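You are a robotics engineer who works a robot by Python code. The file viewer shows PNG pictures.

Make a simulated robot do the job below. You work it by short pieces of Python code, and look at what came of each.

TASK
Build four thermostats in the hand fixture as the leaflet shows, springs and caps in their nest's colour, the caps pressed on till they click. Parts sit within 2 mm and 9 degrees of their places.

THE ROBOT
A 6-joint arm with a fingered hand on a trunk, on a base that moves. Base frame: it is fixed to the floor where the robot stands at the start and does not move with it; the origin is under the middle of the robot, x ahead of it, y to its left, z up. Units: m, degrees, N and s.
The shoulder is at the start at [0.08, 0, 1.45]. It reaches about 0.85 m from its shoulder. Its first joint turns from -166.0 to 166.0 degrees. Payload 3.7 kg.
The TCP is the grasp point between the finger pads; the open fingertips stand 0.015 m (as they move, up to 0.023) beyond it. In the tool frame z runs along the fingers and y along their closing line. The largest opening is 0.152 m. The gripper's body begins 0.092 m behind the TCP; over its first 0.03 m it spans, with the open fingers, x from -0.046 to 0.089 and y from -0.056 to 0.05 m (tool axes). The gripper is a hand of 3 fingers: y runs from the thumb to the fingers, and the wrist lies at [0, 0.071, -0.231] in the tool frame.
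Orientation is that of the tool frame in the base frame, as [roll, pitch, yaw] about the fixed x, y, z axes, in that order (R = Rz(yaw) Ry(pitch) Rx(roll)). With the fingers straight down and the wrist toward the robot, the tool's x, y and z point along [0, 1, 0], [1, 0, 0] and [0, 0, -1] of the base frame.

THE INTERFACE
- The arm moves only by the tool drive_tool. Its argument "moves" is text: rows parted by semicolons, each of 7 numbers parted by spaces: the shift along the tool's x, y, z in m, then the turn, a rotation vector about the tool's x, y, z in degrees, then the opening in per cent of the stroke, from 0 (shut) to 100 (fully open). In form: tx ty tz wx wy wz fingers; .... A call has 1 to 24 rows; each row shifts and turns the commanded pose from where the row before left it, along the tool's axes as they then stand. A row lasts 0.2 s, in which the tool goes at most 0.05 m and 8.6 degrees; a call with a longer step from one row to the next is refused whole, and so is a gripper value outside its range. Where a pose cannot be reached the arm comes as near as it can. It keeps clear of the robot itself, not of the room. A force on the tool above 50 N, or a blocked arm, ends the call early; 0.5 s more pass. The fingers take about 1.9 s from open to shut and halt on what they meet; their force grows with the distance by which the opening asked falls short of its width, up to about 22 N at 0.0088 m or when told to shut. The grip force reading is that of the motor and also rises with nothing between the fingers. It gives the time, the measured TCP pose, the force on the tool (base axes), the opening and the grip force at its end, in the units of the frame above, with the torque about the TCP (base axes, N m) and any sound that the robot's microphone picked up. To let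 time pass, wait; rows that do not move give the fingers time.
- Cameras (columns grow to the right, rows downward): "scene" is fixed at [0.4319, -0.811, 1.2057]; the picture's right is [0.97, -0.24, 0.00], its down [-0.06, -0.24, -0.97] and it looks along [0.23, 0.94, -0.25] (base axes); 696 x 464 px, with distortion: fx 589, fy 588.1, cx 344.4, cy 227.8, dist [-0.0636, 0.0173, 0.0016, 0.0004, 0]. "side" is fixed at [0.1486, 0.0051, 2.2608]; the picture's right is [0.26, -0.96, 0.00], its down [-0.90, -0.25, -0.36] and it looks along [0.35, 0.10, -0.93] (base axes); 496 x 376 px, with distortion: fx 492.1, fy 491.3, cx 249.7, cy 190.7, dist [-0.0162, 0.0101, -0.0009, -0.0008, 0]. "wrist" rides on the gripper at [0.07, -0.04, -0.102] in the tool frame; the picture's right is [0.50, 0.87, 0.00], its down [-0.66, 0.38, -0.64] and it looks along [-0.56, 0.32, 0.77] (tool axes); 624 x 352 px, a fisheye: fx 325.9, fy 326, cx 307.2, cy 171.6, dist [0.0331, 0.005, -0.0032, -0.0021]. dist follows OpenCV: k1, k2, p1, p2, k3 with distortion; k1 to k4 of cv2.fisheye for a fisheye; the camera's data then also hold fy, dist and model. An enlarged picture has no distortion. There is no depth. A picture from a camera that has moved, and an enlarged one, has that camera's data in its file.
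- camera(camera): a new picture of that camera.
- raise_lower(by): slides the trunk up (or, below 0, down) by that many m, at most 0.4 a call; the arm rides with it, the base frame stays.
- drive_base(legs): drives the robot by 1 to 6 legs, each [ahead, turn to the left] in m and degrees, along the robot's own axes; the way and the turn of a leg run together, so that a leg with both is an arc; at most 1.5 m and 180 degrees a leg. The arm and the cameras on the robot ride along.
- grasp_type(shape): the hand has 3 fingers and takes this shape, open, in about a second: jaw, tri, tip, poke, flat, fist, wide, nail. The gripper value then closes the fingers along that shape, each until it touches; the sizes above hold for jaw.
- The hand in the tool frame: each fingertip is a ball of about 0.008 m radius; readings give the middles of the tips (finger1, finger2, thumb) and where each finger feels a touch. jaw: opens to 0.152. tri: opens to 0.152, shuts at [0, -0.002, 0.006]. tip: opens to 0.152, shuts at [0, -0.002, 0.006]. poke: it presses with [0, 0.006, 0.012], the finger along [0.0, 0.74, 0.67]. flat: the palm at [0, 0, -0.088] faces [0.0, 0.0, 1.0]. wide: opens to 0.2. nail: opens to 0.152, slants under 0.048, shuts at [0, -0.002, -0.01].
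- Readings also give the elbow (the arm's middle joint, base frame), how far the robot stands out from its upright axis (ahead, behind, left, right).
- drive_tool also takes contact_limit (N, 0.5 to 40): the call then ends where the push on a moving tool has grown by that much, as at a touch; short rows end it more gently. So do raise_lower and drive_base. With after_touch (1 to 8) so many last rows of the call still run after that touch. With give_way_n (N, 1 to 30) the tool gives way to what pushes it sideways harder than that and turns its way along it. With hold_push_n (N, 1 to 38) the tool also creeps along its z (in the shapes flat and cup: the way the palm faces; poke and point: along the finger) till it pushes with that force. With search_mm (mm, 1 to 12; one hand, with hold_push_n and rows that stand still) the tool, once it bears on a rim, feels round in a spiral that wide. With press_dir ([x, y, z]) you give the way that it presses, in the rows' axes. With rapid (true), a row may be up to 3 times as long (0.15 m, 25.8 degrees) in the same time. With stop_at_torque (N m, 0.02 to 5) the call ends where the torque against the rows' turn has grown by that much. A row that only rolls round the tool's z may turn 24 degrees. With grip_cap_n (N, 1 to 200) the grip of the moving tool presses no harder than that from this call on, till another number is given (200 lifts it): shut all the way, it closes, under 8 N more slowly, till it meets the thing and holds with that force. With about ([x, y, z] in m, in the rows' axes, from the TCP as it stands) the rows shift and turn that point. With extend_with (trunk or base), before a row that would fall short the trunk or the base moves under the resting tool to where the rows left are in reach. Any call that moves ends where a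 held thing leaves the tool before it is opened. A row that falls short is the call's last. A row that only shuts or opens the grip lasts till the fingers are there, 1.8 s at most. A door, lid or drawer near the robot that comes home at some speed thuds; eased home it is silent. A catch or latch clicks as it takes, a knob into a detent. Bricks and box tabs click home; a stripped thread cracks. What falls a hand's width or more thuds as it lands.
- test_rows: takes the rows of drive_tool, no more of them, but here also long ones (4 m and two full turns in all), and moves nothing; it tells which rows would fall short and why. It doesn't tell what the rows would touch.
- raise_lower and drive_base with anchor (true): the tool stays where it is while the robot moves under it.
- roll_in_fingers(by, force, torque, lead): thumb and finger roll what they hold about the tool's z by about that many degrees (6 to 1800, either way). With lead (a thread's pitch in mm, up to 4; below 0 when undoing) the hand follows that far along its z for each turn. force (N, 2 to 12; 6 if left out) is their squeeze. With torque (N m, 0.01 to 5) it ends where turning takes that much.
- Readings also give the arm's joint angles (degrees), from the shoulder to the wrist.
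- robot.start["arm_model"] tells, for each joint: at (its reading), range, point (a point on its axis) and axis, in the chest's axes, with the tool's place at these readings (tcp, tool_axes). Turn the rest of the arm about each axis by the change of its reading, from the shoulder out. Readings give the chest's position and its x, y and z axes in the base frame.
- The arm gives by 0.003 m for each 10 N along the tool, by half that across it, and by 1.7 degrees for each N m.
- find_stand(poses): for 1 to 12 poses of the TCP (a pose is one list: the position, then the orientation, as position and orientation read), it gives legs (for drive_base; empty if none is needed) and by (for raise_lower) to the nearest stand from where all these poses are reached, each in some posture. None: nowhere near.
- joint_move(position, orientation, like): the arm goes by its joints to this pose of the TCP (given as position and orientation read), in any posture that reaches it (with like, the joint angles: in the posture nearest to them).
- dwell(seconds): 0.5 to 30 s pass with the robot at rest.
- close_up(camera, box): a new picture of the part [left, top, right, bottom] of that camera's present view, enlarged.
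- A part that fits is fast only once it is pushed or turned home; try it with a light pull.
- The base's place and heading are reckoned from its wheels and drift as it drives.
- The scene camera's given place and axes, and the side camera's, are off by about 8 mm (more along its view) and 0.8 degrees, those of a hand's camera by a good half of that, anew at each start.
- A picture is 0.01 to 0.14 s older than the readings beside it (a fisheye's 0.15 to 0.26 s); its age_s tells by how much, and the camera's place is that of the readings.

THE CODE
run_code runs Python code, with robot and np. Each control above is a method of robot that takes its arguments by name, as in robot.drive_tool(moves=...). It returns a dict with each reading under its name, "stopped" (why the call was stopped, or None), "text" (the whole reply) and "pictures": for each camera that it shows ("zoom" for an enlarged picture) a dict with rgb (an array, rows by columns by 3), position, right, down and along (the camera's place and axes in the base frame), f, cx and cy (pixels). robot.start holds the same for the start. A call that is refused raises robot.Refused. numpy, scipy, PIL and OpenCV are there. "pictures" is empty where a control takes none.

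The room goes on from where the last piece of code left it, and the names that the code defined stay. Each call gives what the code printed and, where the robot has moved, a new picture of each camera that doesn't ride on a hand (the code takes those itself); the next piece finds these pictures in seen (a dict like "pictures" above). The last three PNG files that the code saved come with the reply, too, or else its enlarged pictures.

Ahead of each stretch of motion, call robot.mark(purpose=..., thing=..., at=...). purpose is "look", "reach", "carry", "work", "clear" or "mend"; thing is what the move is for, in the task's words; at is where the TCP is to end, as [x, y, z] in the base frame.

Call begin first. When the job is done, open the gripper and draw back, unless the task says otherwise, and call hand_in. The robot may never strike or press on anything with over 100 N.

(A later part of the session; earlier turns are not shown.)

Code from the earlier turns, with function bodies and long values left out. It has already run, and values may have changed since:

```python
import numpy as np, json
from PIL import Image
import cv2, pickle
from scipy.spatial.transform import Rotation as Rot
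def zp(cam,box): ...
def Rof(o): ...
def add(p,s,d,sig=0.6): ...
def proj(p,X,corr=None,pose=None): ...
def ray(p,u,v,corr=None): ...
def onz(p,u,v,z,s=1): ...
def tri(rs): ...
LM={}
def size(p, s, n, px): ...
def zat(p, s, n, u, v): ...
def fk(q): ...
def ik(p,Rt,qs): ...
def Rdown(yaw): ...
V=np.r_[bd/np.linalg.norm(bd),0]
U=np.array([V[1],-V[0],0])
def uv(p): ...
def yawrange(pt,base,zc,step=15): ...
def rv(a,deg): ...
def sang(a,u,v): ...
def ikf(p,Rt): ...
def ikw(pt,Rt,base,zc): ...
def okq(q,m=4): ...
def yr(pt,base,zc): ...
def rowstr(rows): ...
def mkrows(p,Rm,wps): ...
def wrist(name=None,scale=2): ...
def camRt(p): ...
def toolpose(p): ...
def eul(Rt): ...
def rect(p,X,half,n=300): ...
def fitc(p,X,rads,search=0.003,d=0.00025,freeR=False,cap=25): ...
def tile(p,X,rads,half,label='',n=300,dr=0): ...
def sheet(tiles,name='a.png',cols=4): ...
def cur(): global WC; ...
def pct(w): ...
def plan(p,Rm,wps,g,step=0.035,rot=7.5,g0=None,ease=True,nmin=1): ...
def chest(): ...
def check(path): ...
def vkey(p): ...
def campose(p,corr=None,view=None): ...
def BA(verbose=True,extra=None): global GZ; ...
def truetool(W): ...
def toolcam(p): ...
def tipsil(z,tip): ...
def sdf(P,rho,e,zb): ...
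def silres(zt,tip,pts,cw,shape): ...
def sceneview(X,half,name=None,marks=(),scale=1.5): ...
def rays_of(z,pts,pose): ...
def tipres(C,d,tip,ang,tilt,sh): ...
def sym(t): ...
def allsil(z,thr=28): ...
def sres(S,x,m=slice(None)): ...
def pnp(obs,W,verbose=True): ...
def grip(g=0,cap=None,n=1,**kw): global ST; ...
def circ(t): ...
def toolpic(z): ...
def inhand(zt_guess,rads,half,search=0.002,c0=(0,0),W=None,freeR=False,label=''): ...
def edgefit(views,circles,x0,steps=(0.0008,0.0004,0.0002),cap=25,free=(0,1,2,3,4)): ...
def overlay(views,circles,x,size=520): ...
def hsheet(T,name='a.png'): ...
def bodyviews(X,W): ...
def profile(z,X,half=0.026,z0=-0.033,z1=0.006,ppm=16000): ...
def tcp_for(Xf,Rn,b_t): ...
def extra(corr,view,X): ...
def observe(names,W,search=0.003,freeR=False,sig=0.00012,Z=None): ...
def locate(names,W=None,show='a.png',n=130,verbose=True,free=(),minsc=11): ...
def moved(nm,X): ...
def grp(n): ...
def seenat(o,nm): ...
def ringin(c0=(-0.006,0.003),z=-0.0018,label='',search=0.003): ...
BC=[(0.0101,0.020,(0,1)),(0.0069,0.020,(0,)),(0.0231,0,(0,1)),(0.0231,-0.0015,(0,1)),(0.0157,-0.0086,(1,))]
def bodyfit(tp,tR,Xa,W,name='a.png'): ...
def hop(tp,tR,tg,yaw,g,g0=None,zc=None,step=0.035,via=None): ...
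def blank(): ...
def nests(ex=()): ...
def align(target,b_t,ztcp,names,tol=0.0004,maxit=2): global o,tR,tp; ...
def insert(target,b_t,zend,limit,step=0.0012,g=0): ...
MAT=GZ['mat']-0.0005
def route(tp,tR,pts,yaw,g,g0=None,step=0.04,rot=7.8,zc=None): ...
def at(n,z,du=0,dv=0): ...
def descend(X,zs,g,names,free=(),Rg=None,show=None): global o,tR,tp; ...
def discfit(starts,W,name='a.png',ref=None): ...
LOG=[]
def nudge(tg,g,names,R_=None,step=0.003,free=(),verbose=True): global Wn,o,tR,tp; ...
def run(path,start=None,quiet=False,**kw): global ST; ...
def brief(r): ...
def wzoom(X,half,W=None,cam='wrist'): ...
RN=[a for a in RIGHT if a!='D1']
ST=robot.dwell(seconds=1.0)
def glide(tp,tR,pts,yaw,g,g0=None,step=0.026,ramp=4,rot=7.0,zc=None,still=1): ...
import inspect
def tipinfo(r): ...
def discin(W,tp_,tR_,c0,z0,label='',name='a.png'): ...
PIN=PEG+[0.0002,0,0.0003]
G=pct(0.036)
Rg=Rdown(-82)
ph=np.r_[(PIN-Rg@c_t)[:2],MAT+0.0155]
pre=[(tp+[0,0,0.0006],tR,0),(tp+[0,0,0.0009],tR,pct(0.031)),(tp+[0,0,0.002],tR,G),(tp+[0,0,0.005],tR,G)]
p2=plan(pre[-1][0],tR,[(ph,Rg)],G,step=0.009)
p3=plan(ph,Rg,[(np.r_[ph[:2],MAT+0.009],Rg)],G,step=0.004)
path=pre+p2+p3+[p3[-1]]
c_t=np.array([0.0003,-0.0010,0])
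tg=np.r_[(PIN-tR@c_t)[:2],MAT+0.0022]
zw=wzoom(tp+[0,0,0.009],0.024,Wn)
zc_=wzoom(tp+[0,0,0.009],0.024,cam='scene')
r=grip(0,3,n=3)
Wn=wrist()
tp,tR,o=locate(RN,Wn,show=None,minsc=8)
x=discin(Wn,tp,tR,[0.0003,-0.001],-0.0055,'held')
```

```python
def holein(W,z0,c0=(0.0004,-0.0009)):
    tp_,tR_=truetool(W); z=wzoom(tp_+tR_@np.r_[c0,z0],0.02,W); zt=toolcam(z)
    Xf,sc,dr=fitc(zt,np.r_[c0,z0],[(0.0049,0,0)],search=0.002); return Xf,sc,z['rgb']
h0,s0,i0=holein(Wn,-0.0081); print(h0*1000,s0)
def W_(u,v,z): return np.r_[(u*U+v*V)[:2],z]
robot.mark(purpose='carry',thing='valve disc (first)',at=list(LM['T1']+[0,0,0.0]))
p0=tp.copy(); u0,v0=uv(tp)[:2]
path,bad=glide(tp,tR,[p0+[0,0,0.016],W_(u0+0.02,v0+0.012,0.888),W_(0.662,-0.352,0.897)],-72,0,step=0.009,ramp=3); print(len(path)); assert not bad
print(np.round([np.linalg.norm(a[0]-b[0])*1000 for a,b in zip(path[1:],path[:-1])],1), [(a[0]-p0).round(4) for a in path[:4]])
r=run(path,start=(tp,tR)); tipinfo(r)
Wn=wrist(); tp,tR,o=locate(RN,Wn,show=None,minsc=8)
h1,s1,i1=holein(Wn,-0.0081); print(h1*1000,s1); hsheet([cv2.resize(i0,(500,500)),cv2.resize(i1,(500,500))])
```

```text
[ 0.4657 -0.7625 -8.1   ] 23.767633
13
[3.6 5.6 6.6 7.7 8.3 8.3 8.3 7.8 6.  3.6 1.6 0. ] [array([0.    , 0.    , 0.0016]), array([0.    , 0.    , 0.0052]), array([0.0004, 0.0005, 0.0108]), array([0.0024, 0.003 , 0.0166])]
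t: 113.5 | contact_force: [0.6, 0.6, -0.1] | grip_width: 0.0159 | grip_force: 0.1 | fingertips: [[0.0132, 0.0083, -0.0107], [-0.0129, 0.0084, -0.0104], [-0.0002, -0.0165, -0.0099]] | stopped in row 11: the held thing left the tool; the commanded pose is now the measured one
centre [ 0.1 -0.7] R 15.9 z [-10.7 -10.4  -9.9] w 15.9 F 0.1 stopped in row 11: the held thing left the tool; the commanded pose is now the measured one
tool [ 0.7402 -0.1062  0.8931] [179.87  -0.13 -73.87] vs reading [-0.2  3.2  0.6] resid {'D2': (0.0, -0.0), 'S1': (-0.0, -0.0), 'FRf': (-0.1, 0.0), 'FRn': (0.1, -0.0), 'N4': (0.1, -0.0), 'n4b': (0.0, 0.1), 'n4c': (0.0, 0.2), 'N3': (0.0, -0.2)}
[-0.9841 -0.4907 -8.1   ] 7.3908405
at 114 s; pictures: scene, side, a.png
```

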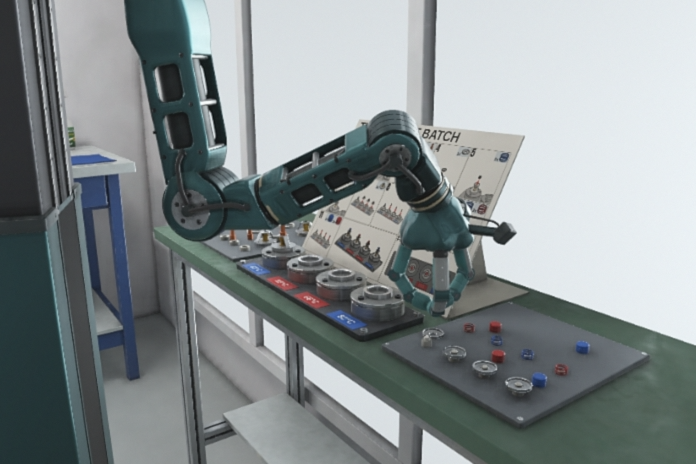

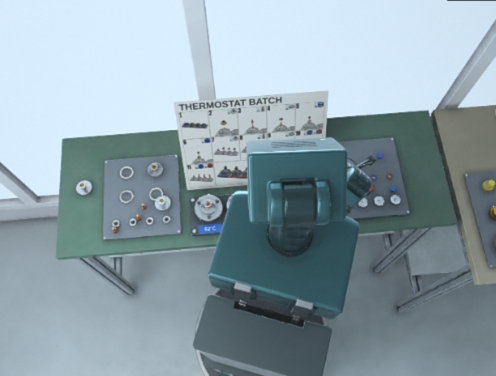

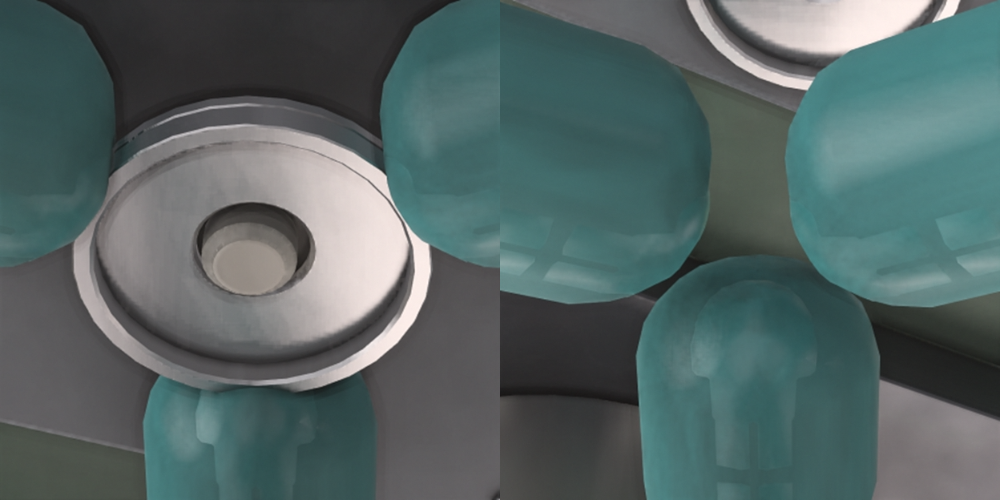

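```python
Image.fromarray(Wn['rgb']).resize((1248,704),Image.LANCZOS).save('w.png')
x=discfit([np.r_[0.7348+dx,-0.1124+dy,MAT-0.001,0,0] for dx,dy in ((0,0),(0.003,-0.003),(-0.003,-0.003),(0.003,0.003),(0,-0.006),(0.006,0))],Wn,ref=np.r_[0.7348,-0.1124,MAT])
print(x[:3],uv(x[:3]),ST['chest position'],BC)
```

```text
[ 4.6 -0.3 -0.9] [-1.  0.] 149.1
[ 4.6 -0.3 -0.9] [-1.  0.] 149.1
[ 4.6 -0.3 -0.9] [-1.1 -0. ] 149.0
[ 0.7394 -0.1127  0.8571] [ 0.6532 -0.3643  0.8571] [0.3365, 0.0014, 1.3817] [(0.0101, 0.02, (0, 1)), (0.0069, 0.02, (0,)), (0.0231, 0, (0, 1)), (0.0231, -0.0015, (0, 1)), (0.0157, -0.0086, (1,))]
at 114 s; pictures: w.png, a.png
```

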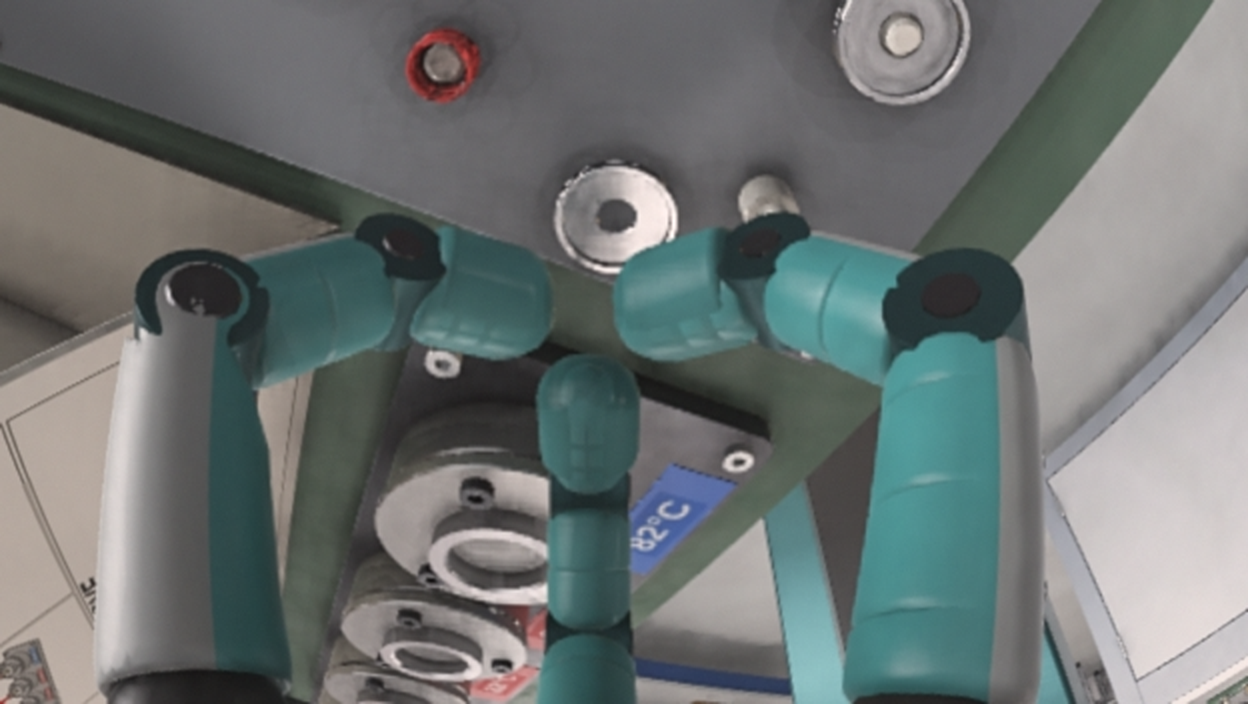

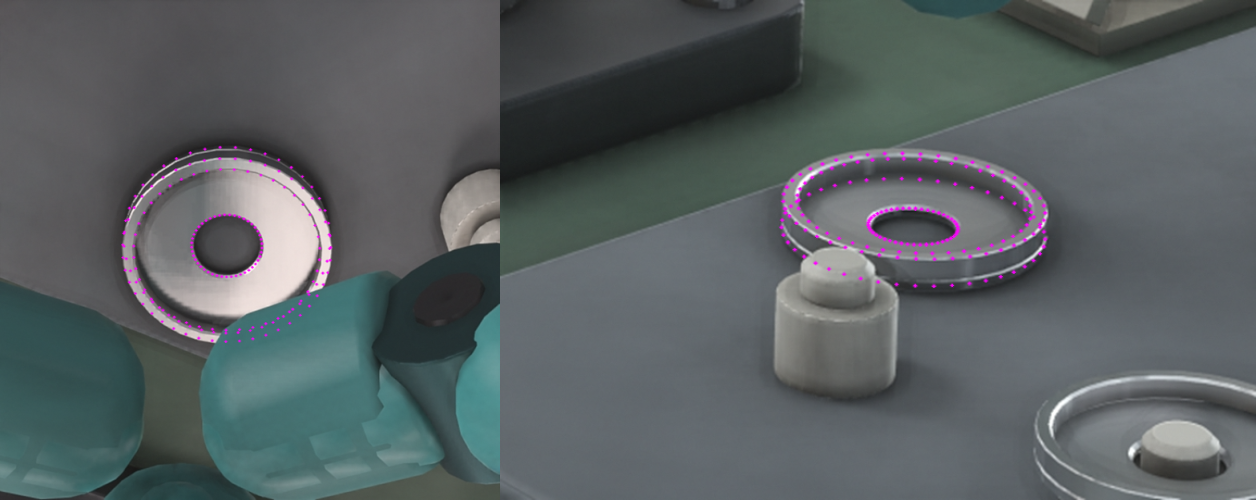

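```python
LM['Dx']=np.r_[x[:2],MAT+0.0042]
OB={'peg1':(PIN,0.0064,0.0125),'Dx':(LM['Dx'],0.0144,0.0042)}
for k in ('D2','D3','D4'): OB[k]=(LM[k].copy(),0.0144,0.0125)
for k in ('S1','S2','S3','S4'): OB[k]=(LM[k].copy(),0.0071,0.0075)
for k in ('CR1','CR2','CB1','CB2'): OB[k]=(LM[k].copy(),0.008,0.0102)
def clearance(X,yaw,w,skip=()):
    out=[]
    for k,(P,r_,h_) in OB.items():
        if k in skip: continue
        for a in (90,-30,-150):
            e=np.array([np.cos(np.radians(yaw+a)),np.sin(np.radians(yaw+a))]); d=(P-X)[:2]; s=np.clip(d@e,0.008,w/2+0.009+0.029)
            out.append((np.linalg.norm(d-s*e)-r_-0.0105,k))
    return min(out)
for k,w in (('D2',0.035),('D3',0.035),('D4',0.035),('S2',0.022),('S3',0.022),('CB1',0.024),('CB2',0.024)):
    lo,hi=yr(np.r_[LM[k][:2],MAT],*chest()); print(k,(lo,hi),[(y,round(clearance(LM[k],y,w,(k,))[0]*1000)) for y in range(lo,hi+1,5)])
G=pct(0.035); Rg=Rdown(-74.5); c_t=np.array([0.0004,-0.0009,0]); X=LM['D2']; tg=np.r_[(X-Rg@c_t)[:2],MAT+0.0145]
path,bad=glide(tp,tR,[np.r_[tg[:2]+0.15*(tp-tg)[:2],MAT+0.027],tg],-74.5,G,g0=pct(0.016),step=0.02,ramp=2); assert not bad
robot.mark(purpose='reach',thing='valve disc (first, taken from the second peg)',at=list(np.r_[tg[:2],MAT]))
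r=run(path,start=(tp,tR)); Wn=wrist(); tp,tR,o=locate(RN,Wn,show='b.png',minsc=8,free=('D2',)); print(len(path),(tp-tg)*1000)
x=discfit([np.r_[X[:2],MAT+0.0075,0,0]],Wn,ref=X)
```

```text
D2 (-110, -25) [(-110, -15), (-105, -17), (-100, -17), (-95, -13), (-90, -9), (-85, -4), (-80, 0), (-75, 4), (-70, 0), (-65, -3), (-60, -7), (-55, -12), (-50, -16), (-45, -20), (-40, -25), (-35, -21), (-30, -17), (-25, -12)]
D3 (-115, -25) [(-115, -12), (-110, -16), (-105, -20), (-100, -25), (-95, -21), (-90, -17), (-85, -12), (-80, -8), (-75, -4), (-70, -1), (-65, -5), (-60, -9), (-55, -13), (-50, -17), (-45, -20), (-40, -24), (-35, -21), (-30, -17), (-25, -13)]
D4 (-115, -15) [(-115, -11), (-110, -16), (-105, -20), (-100, -24), (-95, -21), (-90, -17), (-85, -13), (-80, -13), (-75, -16), (-70, -18), (-65, -15), (-60, -12), (-55, -9), (-50, -6), (-45, -3), (-40, 0), (-35, 3), (-30, 5), (-25, 8), (-20, 7), (-15, 4)]
S2 (-100, -10) [(-100, -17), (-95, -14), (-90, -16), (-85, -17), (-80, -13), (-75, -9), (-70, -4), (-65, 0), (-60, 0), (-55, -4), (-50, -8), (-45, -13), (-40, -17), (-35, -14), (-30, -15), (-25, -18), (-20, -15), (-15, -11), (-10, -8)]
S3 (-105, 0) [(-105, -13), (-100, -17), (-95, -14), (-90, -9), (-85, -5), (-80, -1), (-75, 0), (-70, 2), (-65, 1), (-60, -2), (-55, -5), (-50, -8), (-45, -13), (-40, -17), (-35, -18), (-30, -15), (-25, -12), (-20, -8), (-15, -5), (-10, -2), (-5, 1), (0, 0)]
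CB1 (-100, -30) [(-100, 11), (-95, 14), (-90, 18), (-85, 22), (-80, 26), (-75, 30), (-70, 31), (-65, 27), (-60, 23), (-55, 20), (-50, 16), (-45, 14), (-40, 12), (-35, 11), (-30, 11)]
CB2 (-115, 20) [(-115, -15), (-110, -12), (-105, -9), (-100, -6), (-95, -4), (-90, -2), (-85, -5), (-80, -9), (-75, -13), (-70, -17), (-65, -15), (-60, -12), (-55, -10), (-50, -7), (-45, -4), (-40, -7), (-35, -10), (-30, -13), (-25, -16), (-20, -19), (-15, -22), (-10, -24), (-5, -21), (0, -18), (5, -15), (10, -12), (15, -9), (20, -6)]
t: 115.9 | contact_force: [0.4, 1.0, -0.7] | grip_width: 0.0335 | grip_force: 0.1 | fingertips: [[0.0229, 0.0134, -0.0096], [-0.0216, 0.0133, -0.0105], [0.0001, -0.0262, -0.0106]]
tool [ 0.7349 -0.1882  0.8721] [-179.98   -0.02  -74.43] vs reading [-1.1  3.2 -0.5] resid {'D2': (-0.0, 0.1), 'D3': (-0.0, -0.0), 'S2': (-0.1, -0.1), 'CR1': (0.0, 0.0), 'CR2': (-0.1, 0.3), 'FRf': (-0.1, -0.1), 'N4': (0.1, -0.1), 'n4a': (0.0, -0.2), 'n4b': (-0.0, -0.0), 'n4c': (0.0, 0.5)}
8 [ 0.262  -0.0504 -0.4603]
[ 0.  -0.1 -4.1] [0.2 0.5] 112.5
at 116 s; pictures: scene, side, b.png, a.png
```

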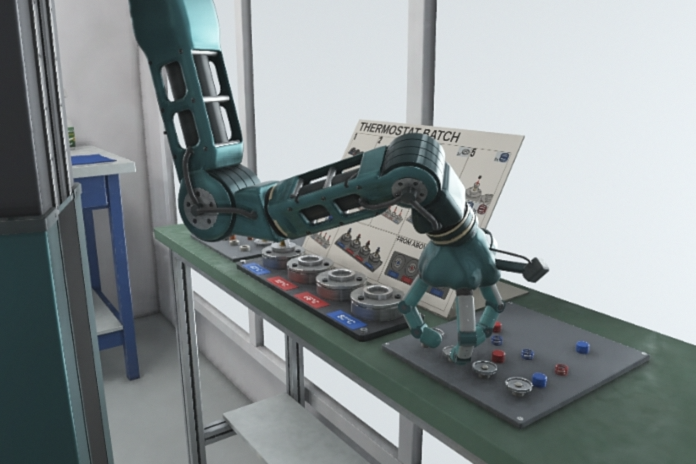

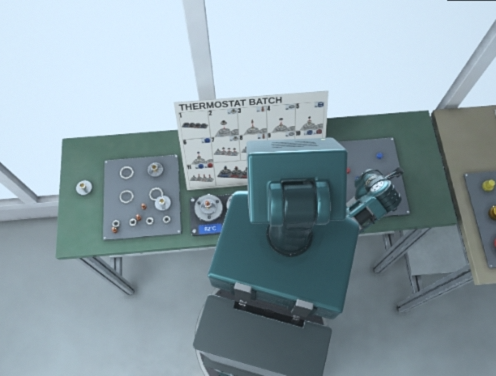

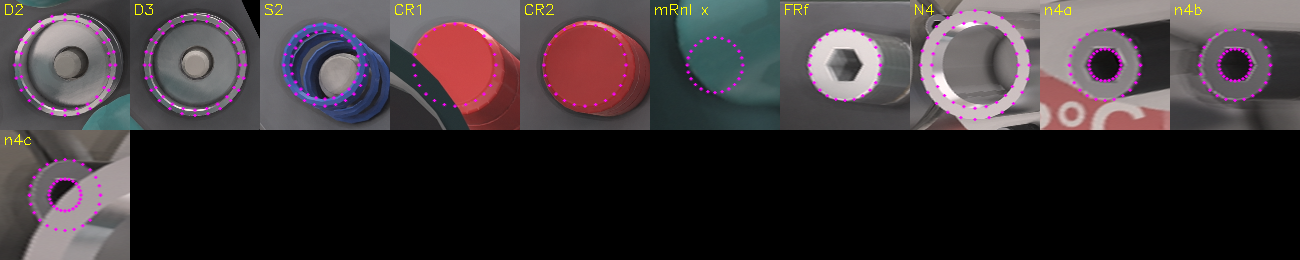

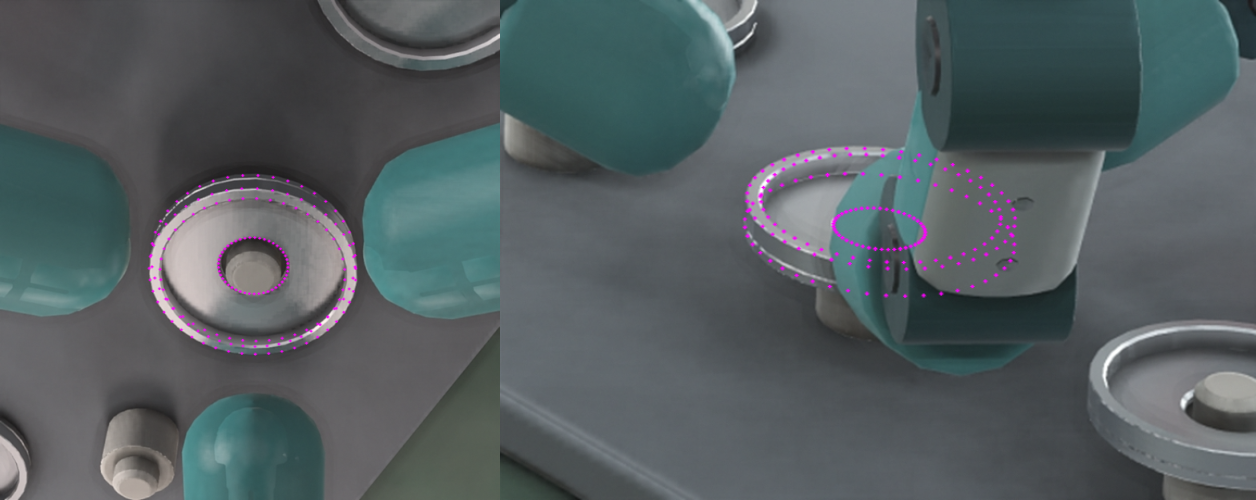

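```python
tg=np.r_[(X-tR@c_t)[:2]+[0.0003,0],MAT+0.003]
r=run(plan(tp,tR,[(tg,tR)],G,step=0.004)+[(tg,tR,G)],start=(tp,tR),quiet=True); Wn=wrist(); tp,tR,o=locate(RN,Wn,show=None,minsc=8,free=('D2',),verbose=False); print('centre-disc',(tp+tR@c_t-X)*1000,r['contact_force'])
tg=np.r_[(X-tR@c_t)[:2],MAT]
r=run([(tg+[0,0,dz],tR,G) for dz in (0.001,-0.0003,-0.0011,-0.0017,-0.0022,-0.0022)],start=(tp,tR),contact_limit=2.0)
Wn=wrist(); tp,tR,o=locate(RN,Wn,show=None,minsc=8,free=('D2',)); print('centre-disc',(tp+tR@c_t-X)*1000,'tcp over mat',(tp[2]-MAT)*1000)
zw=wzoom(tp+[0,0,0.009],0.024,Wn); zc_=wzoom(tp+[0,0,0.009],0.024,cam='scene'); hsheet([cv2.resize(zw['rgb'],(500,500)),cv2.resize(zc_['rgb'],(756,500))])
```

```text
centre-disc [-0.3774  0.618  -8.1779] [0.3, 0.4, 0.6]
t: 118.7 | contact_force: [-0.4, 0.6, 0.3] | grip_width: 0.0335 | grip_force: 0.1 | fingertips: [[0.0229, 0.0134, -0.0096], [-0.0216, 0.0133, -0.0105], [0.0001, -0.0262, -0.0106]] | touch: [-, -, [-0.0003, -0.0255, -0.0022]] | stopped in row 5: the force on the tool changed by as much as was asked; the commanded pose now lies on the row's line, as far along as the tool got
tool [ 0.7355 -0.1897  0.8567] [179.93   0.04 -74.45] vs reading [-1.1  3.9  0.9] resid {'D2': (-0.2, -0.0), 'D3': (0.0, -0.0), 'S2': (-0.1, -0.4), 'CR1': (0.0, 0.1), 'CR2': (-0.1, 0.2), 'FRf': (-0.1, -0.2), 'FRn': (0.0, 0.2), 'n4b': (0.0, -0.0)}
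centre-disc [  0.8669  -1.5981 -13.4825] tcp over mat -1.311179297677656
at 119 s; pictures: scene, side, a.png
```

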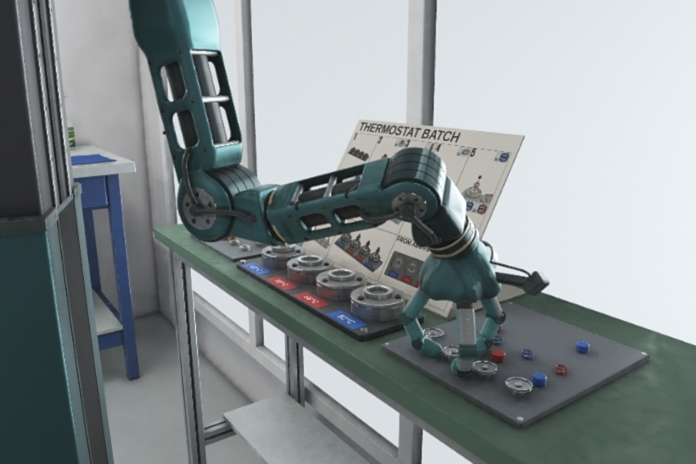

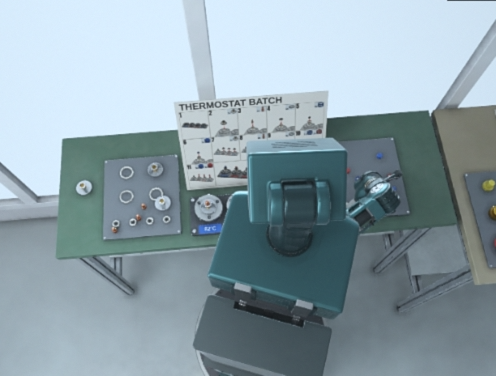

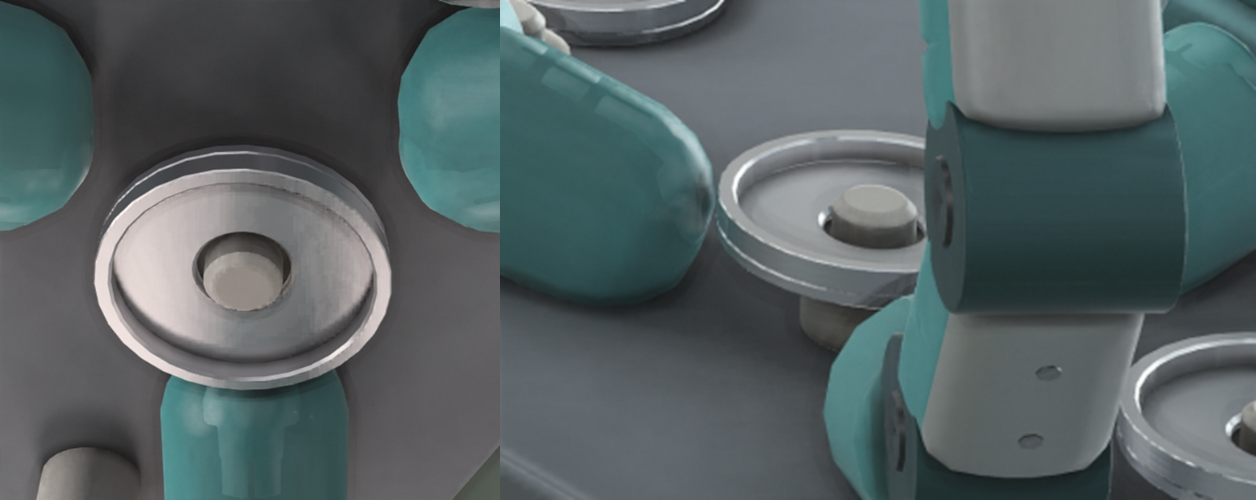

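```python
for p0_,tg_,p1_ in LOG:
    az=np.arctan2(p0_[1],p0_[0]-0.4187); M=np.array([[np.cos(az),np.sin(az),0],[-np.sin(az),np.cos(az),0],[0,0,1]])
    print((M@(tg_-p0_)*1000).round(1),(M@(p1_-p0_)*1000).round(1))
print(ST['text']); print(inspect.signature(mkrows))
```

```text
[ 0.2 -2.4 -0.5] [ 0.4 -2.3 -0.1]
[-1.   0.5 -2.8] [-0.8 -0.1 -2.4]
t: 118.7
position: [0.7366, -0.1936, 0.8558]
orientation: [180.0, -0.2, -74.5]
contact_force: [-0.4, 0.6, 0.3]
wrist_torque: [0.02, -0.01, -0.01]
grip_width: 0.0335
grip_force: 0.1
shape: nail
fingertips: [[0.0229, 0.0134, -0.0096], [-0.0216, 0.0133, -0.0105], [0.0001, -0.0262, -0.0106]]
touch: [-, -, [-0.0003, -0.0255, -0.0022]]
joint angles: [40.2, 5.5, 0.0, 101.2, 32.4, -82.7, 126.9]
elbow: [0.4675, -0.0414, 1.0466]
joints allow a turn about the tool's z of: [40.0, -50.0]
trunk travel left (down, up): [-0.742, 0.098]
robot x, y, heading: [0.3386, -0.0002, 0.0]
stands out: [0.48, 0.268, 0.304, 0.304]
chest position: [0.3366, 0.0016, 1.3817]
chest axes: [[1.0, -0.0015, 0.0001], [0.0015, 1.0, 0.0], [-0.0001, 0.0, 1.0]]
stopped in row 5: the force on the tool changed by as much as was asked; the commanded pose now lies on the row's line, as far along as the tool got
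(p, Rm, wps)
at 119 s; pictures: none, as the robot has not moved
```

```python
tg=np.r_[(X-tR@c_t)[:2],tp[2]]
r=run([(tp+0.5*(tg-tp)+[0,0,0.0005],tR,G),(tg+[0,0,0.0004],tR,G),(tg+[0,0,-0.0001],tR,G),(tg+[0,0,-0.0001],tR,G)],start=(tp,tR))
Wn=wrist(); tp,tR,o=locate(RN,Wn,show=None,minsc=8,free=('D2',)); print('centre-disc',(tp+tR@c_t-X)*1000,'tcp over mat',(tp[2]-MAT)*1000)
blank()
```

```text
t: 119.6 | contact_force: [-0.1, 0.6, 0.2] | grip_width: 0.0335 | grip_force: 0.0 | fingertips: [[0.0229, 0.0134, -0.0096], [-0.0216, 0.0133, -0.0105], [0.0001, -0.0262, -0.0106]] | touch: [-, -, [-0.0009, -0.0249, -0.0009]]
tool [ 0.734  -0.1875  0.8569] [179.98   0.   -74.49] vs reading [-0.4  3.5 -0. ] resid {'D2': (-0.0, 0.0), 'D3': (-0.0, -0.0), 'S2': (-0.2, -0.3), 'CR1': (0.0, 0.1), 'CR2': (-0.1, 0.2), 'FRf': (-0.0, -0.2), 'n4b': (0.1, 0.1)}
centre-disc [ -0.623    0.5843 -13.365 ] tcp over mat -1.1946443293563425
at 120 s; pictures: scene, side, a.png
```

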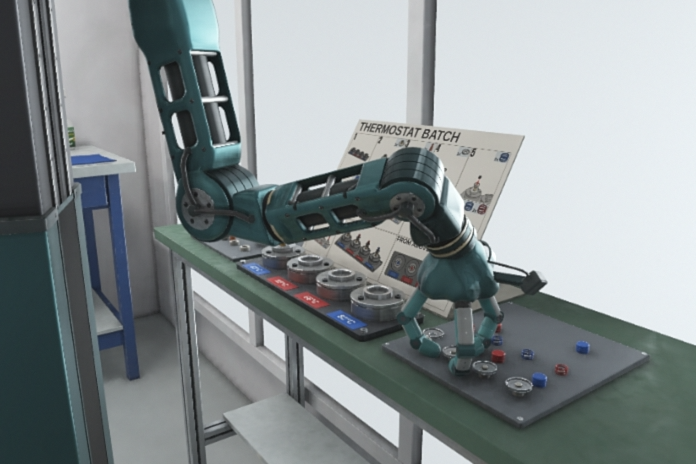

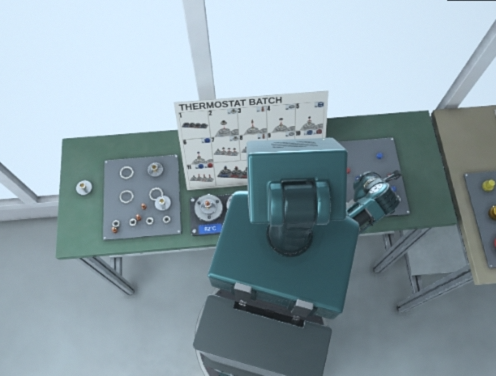

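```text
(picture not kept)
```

```python
GC=pct(0.019); robot.mark(purpose='work',thing='valve disc (first): scoop it onto the fingertips',at=list(tp))
r=grip(GC,3,n=3,hold_push_n=1.5); 
def tipinfo(r):
    f=np.array(r['fingertips']); c,R_=circ(f); s='centre %s R %.1f z %s'%((c*1000).round(1),R_*1000,(f[:,2]*1000).round(1))
    for i,t in enumerate(r.get('touch') or []):
        try: d=np.array(t,float)-f[i]; s+=' | in %.1f below %.1f z %.1f'%(np.hypot(*d[:2])*1000,d[2]*1000,t[2]*1000)
        except Exception: s+=' | none'
    print(s,'w %.1f F %.1f'%(r['grip_width']*1000,r['grip_force']),r['stopped'])
tipinfo(r)
Wn=wrist(); tp,tR,o=locate([a for a in RN if a!='D2'],Wn,show=None,minsc=8); print('centre-disc',(tp+tR@c_t-X)*1000,'tcp over mat',(tp[2]-MAT)*1000)
zw=wzoom(tp+[0,0,0.013],0.024,Wn); zc_=wzoom(tp+[0,0,0.013],0.024,cam='scene'); hsheet([cv2.resize(zw['rgb'],(500,500)),cv2.resize(zc_['rgb'],(756,500))])
```

```text
t: 122.1 | contact_force: [0.1, 0.0, 1.0] | mean force: [0.07, -0.02, 2.49] | grip_width: 0.0276 | grip_force: 3.2 | fingertips: [[0.0173, 0.0097, -0.0109], [-0.0179, 0.0099, -0.0107], [0.0001, -0.0211, -0.0109]] | touch: [[0.0145, 0.0081, -0.0094], [-0.0144, 0.0075, -0.0102], [-0.0002, -0.0165, -0.0088]]
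centre [-0.4 -0.6] R 20.5 z [-10.9 -10.7 -10.9] | in 3.2 below 1.5 z -9.4 | in 4.2 below 0.5 z -10.2 | in 4.6 below 2.1 z -8.8 w 27.6 F 3.2 None
tool [ 0.7341 -0.188   0.8557] [179.96  -0.02 -74.46] vs reading [-1.1  3.1  0.6] resid {'D3': (0.2, -0.2), 'S2': (0.0, -0.4), 'CR1': (0.0, 0.1), 'CR2': (0.0, 0.1), 'FRf': (-0.1, -0.2), 'FRn': (0.1, 0.1), 'n4b': (0.0, 0.1)}
centre-disc [ -0.5253   0.0857 -14.5668] tcp over mat -2.3962936587704764
at 122 s; pictures: scene, side, a.png
```

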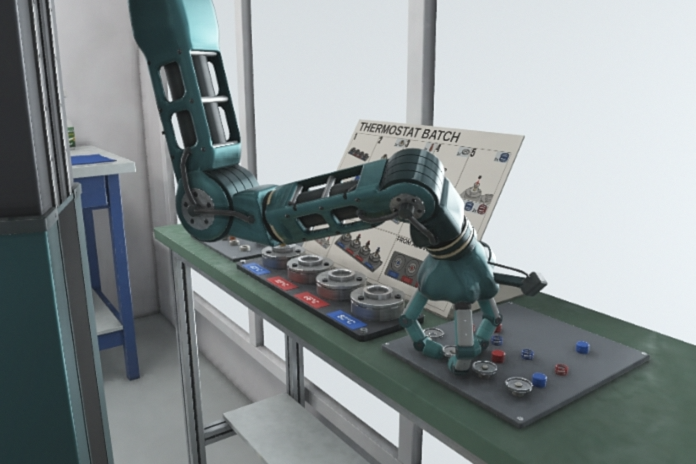

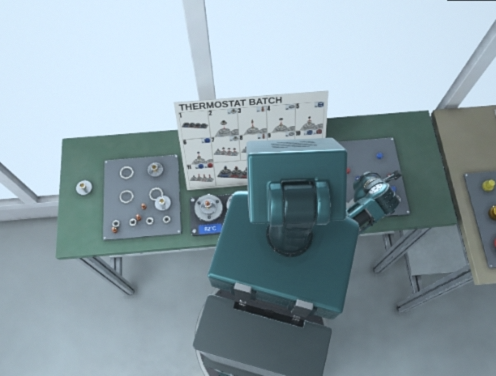

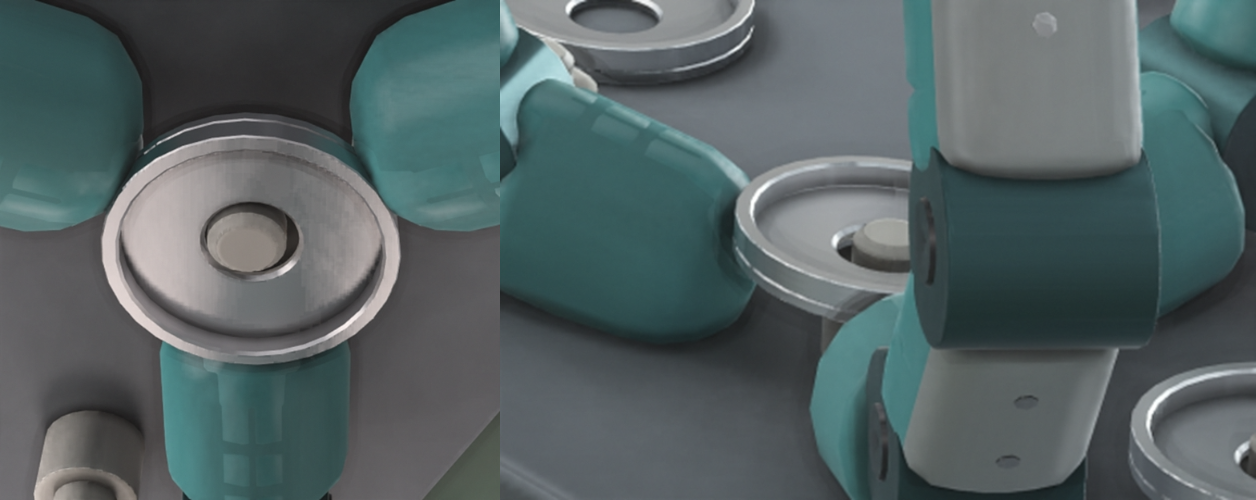

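```python
RN2=[a for a in RN if a!='D2']
DM=[(0.0049,0.0017,(0,1)),(0.0128,0.0042,(0,1)),(0.0143,0.0042,(0,1)),(0.0144,0.0011,(0,1))]
def discin(W,tp_,tR_,c0,z0,label='',name='a.png',tilts=((0,0),),dzs=(-0.001,0,0.001),cams=2):
    X0=tp_+tR_@np.r_[c0,z0]
    zw=wzoom(X0,0.024,W); zc_=wzoom(X0,0.024,cam='scene'); vw=[(zw,campose(zw)),(zc_,campose(zc_))]
    res=[edgefit(vw,DM,np.r_[X0+[0,0,d],np.radians(t)],steps=(0.0008,0.0005,0.0003,0.00015)) for d in dzs for t in tilts]
    res.sort(key=lambda a:-a[1]); x,sc=res[0]
    for x_,s_ in res[:2]: print(label,'bottom centre in tool',(tR_.T@(x_[:3]-tp_)*1000).round(1),'tilt',np.degrees(x_[3:]).round(1),round(float(s_),1))
    if name: hsheet(overlay(vw,DM,x,500),name)
    return x
x=discin(Wn,tp,tR,c_t[:2],-0.012,'now','b.png',tilts=((0,0),(6,3),(10,0)))
ST=robot.dwell(seconds=1.0); tipinfo(ST)
Wn=wrist(); tp,tR,o=locate(RN2,Wn,show=None,minsc=8,verbose=False)
x=discin(Wn,tp,tR,c_t[:2],-0.013,'later',tilts=((0,0),(6,3),(12,4)))
```

```text
now bottom centre in tool [  0.6  -0.7 -11.5] tilt [1.7 2.6] 113.7
now bottom centre in tool [  0.6  -0.6 -11.5] tilt [1.7 2.6] 113.7
centre [ 0.5 -0.1] R 21.0 z [-10.2 -10.7 -10.9] | in 3.7 below 2.9 z -7.3 | in 4.1 below 2.1 z -8.6 | in 5.4 below 2.1 z -8.8 w 27.0 F 3.0 None
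later bottom centre in tool [  0.5  -0.6 -11.3] tilt [2.1 2.1] 115.5
later bottom centre in tool [  0.5  -0.6 -11.3] tilt [2.1 2.1] 115.5
at 123 s; pictures: scene, side, b.png, a.png
```

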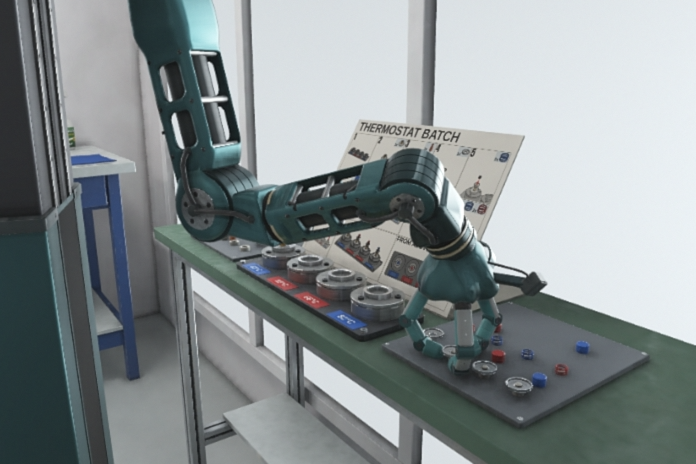

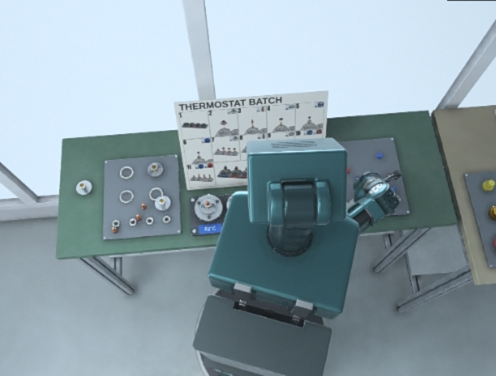

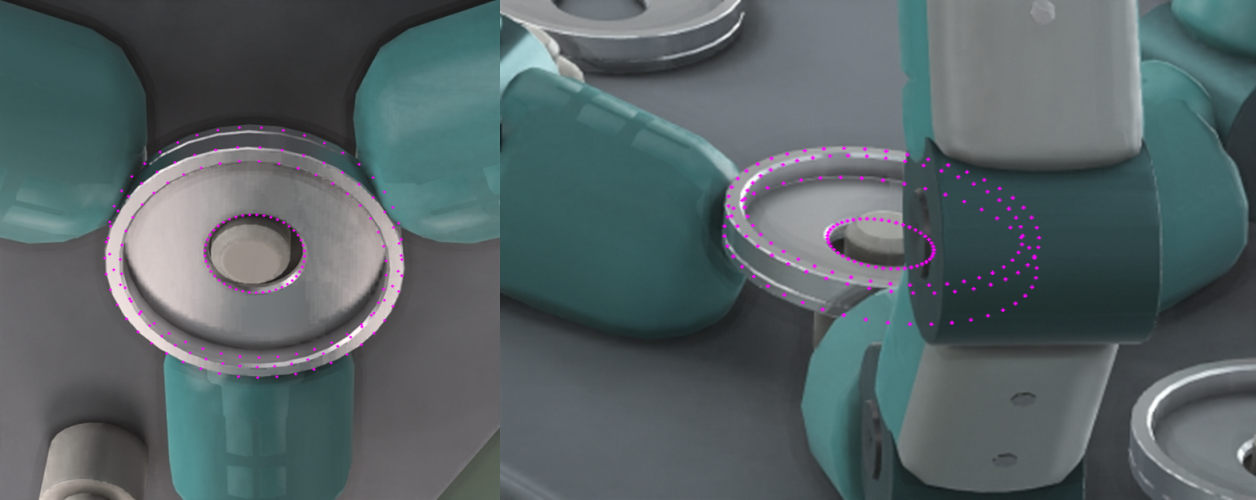

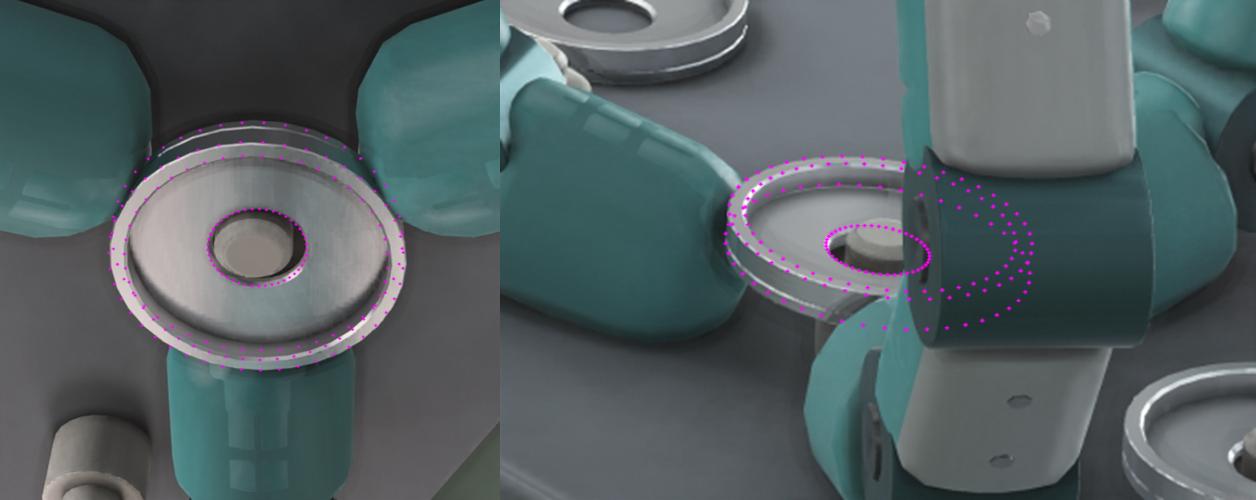

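```python
robot.mark(purpose='carry',thing='valve disc (first)',at=list(LM['T1']+[0,0,0.0]))
def slow(pts,yaw,g,step=0.0042,ramp=2):
    path,bad=glide(tp,tR,pts,yaw,g,step=step,ramp=ramp); assert not bad; return path
def state(names,z0,label='',name='a.png',tilts=((0,0),(4,4),(-4,4),(4,-4),(-4,-4))):
    global Wn,tp,tR,o,hb
    Wn=wrist(); tp,tR,o=locate(names,Wn,show=None,minsc=8,verbose=False); print('tool',tp,eul(tR).round(1),len(o))
    x=discin(Wn,tp,tR,c_t[:2],z0,label,name,tilts=tilts,dzs=(-0.001,0.001)); hb=tR.T@(x[:3]-tp); return x
path=slow([tp+[0,0,0.018]],eul(tR)[2],GC); print(len(path))
r=run(path,start=(tp,tR),quiet=None); tipinfo(r)
x=state(RN2,-0.011)
```

```text
8
centre [-0.1 -0.7] R 19.4 z [-11.  -11.  -11.1] w 25.6 F 0.1 None
tool [ 0.7344 -0.1869  0.8731] [180.   -0.1 -74.4] 9
 bottom centre in tool [-4.5  0.3 -8.3] tilt [18.8 12.7] 100.6
 bottom centre in tool [-3.7  0.1 -9.1] tilt [12.9 22.1] 96.7
at 126 s; pictures: scene, side, a.png
```

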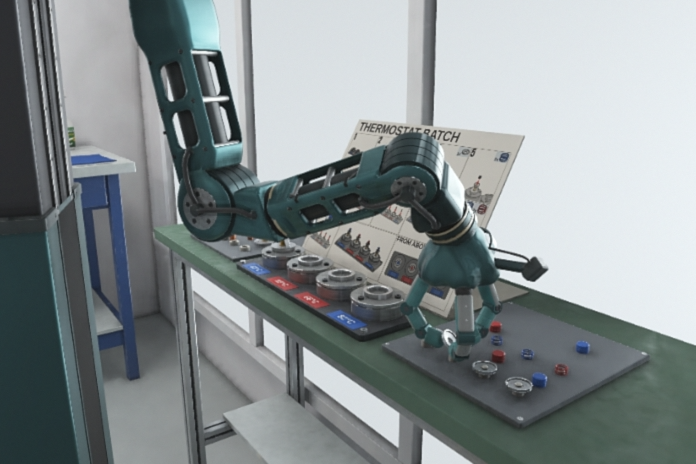

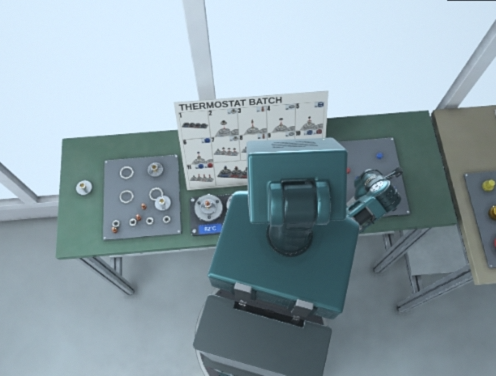

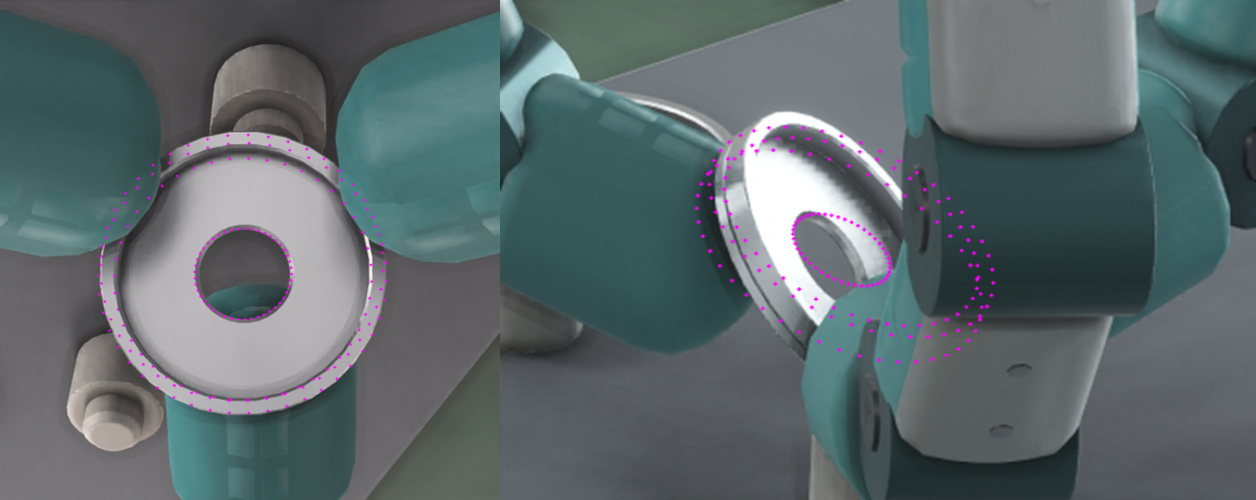

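```python
r=robot.camera(camera='wrist'); print(r['text'])
Wn=wrist(); zw=wzoom(tp+[0,0,0.004],0.032,Wn); zc_=wzoom(tp+[0,0,0.002],0.032,cam='scene'); hsheet([cv2.resize(zw['rgb'],(600,600)),cv2.resize(zc_['rgb'],(906,600))],'b.png')
x=discin(Wn,tp,tR,[-0.003,0.001],-0.008,'',tilts=((35,15),(40,10),(45,20),(30,10)),dzs=(-0.002,0,0.002)); print((x[:3]-X)*1000)
```

```text
taken
 bottom centre in tool [-4.6  1.3 -6.9] tilt [35.4 32.7] 100.0
 bottom centre in tool [-3.6  0.3 -7.2] tilt [24.4 11.1] 97.4
[-3.7195  5.4703  9.7478]
at 126 s; pictures: b.png, a.png
```

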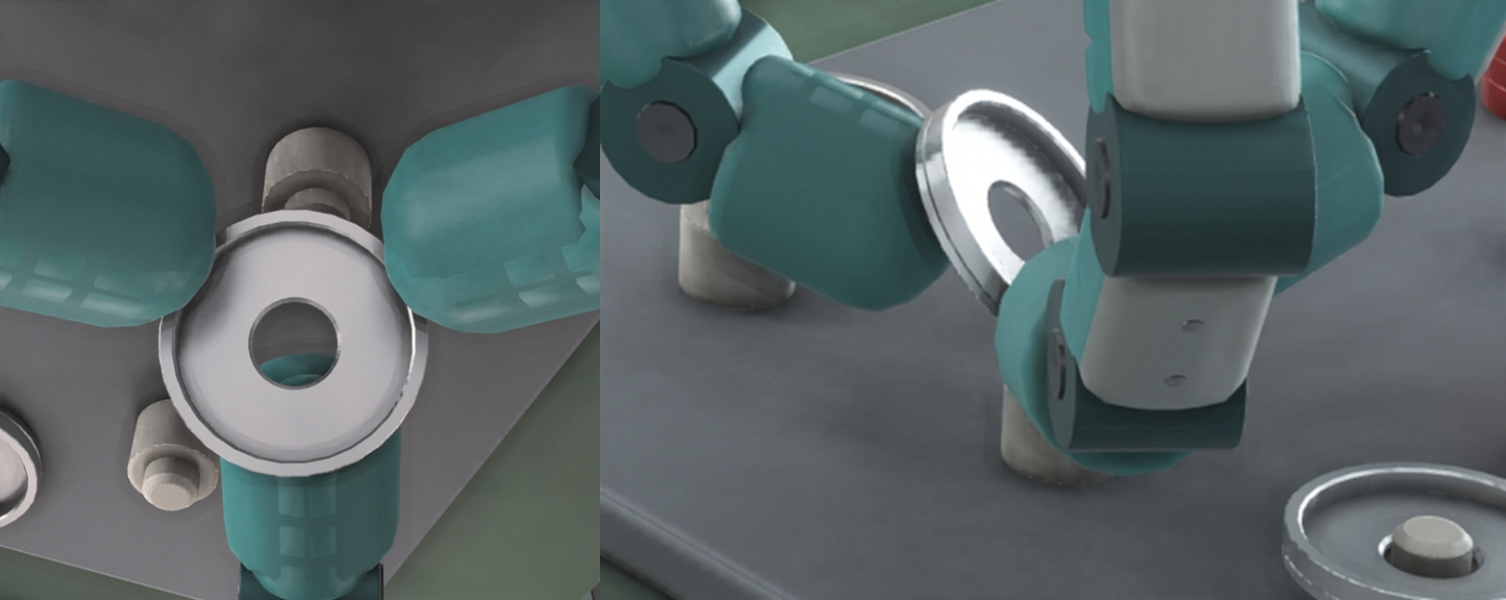

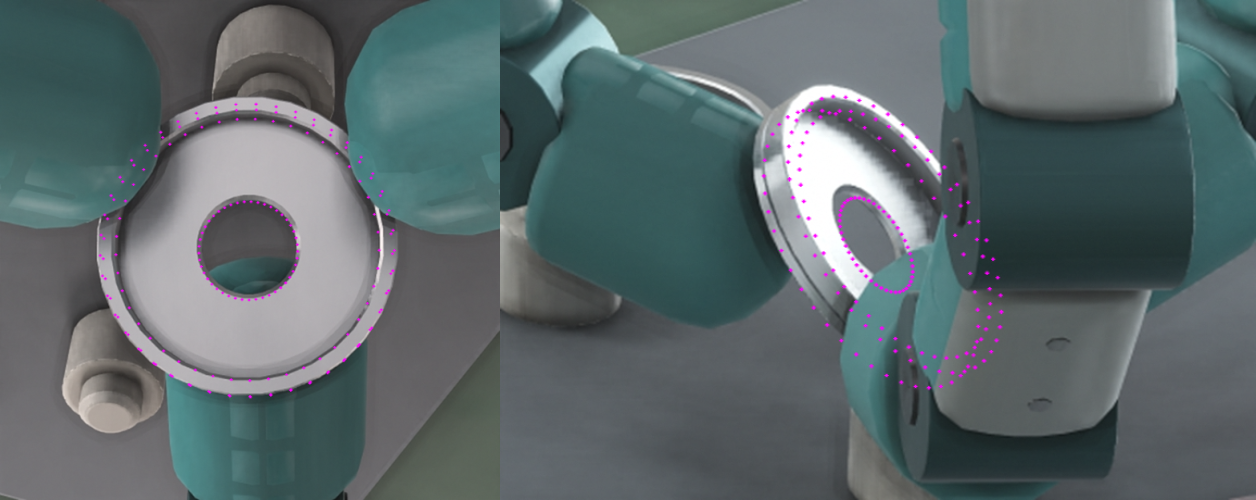

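```python
X0=x[:3].copy(); zw=wzoom(X0,0.024,Wn); zc_=wzoom(X0,0.024,cam='scene'); vw=[(zw,campose(zw)),(zc_,campose(zc_))]
ray_=X0-campose(zw)[0] if np.shape(campose(zw)[0])==(3,) else X0-zw['position']; ray_/=np.linalg.norm(ray_)
DM2=[(0.0049,0.0017,(0,1)),(0.0128,0.0042,(0,1)),(0.0143,0.0042,(0,1)),(0.0144,0.0011,(1,)),(0.0128,0.0017,(0,1))]
res=[edgefit(vw,DM2,np.r_[X0+ray_*s,np.radians(t)],steps=(0.0008,0.0005,0.0003,0.00015)) for s in (0,0.001,0.002,0.003) for t in ((35,33),(38,38),(32,28))]
res.sort(key=lambda a:-a[1])
for x_,s_ in res[:4]: print((x_[:3]-X)*1000,np.degrees(x_[3:]).round(1),round(float(s_),1))
x=res[0][0]; hsheet(overlay(vw,DM2,x,600)); Rd=Rot.from_rotvec(np.r_[x[3:],0]).as_matrix(); print(Rd[:,2])
th=np.radians(np.arange(0,360,5)); ring=np.array([x[:3]+Rd@np.array([0.0144*np.cos(a),0.0144*np.sin(a),h]) for a in th for h in (0,0.0042)])
low=ring[np.argmin(ring[:,2])]; print('lowest vs peg top',(low-X)*1000,'in tool',tR.T@(low-tp)*1000)
f=np.array(ST['fingertips'])
for b in f:
    B=tp+tR@b; d=np.linalg.norm(ring-B,axis=1); print((B-X)*1000,'dist to rim',d.min()*1000,tR.T@(ring[d.argmin()]-B)*1000,'over plate',(Rd.T@(B-x[:3]))*1000)
```

```text
[-3.7948  5.3022  9.7201] [31.5 34.2] 112.5
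[-3.8049  5.3103  9.7149] [31.7 34.3] 112.4
[-3.845   5.3707  9.6678] [32.  34.4] 111.9
[-3.838   5.3734  9.6559] [32.1 34.2] 111.8
[ 0.5335 -0.4914  0.6884]
lowest vs peg top [ 3.0899 -1.8425 -0.716 ] in tool [ 4.2115 -3.274   3.6161]
[ -6.2849 -16.8801  13.9219] dist to rim 9.456344221503741 [-8.3338  0.1229  4.4671] over plate [ -7.7565 -17.3312  12.4649]
[-15.4768  13.8816  13.8823] dist to rim 7.706551535296798 [ 4.0656 -2.1438 -6.1859] over plate [-10.601    7.5836  -7.5833]
[18.3054  6.2677 13.9865] dist to rim 10.51133650290026 [-5.2842  6.6698  6.1709] over plate [16.2485  6.3558 14.2528]
at 126 s; pictures: a.png
```

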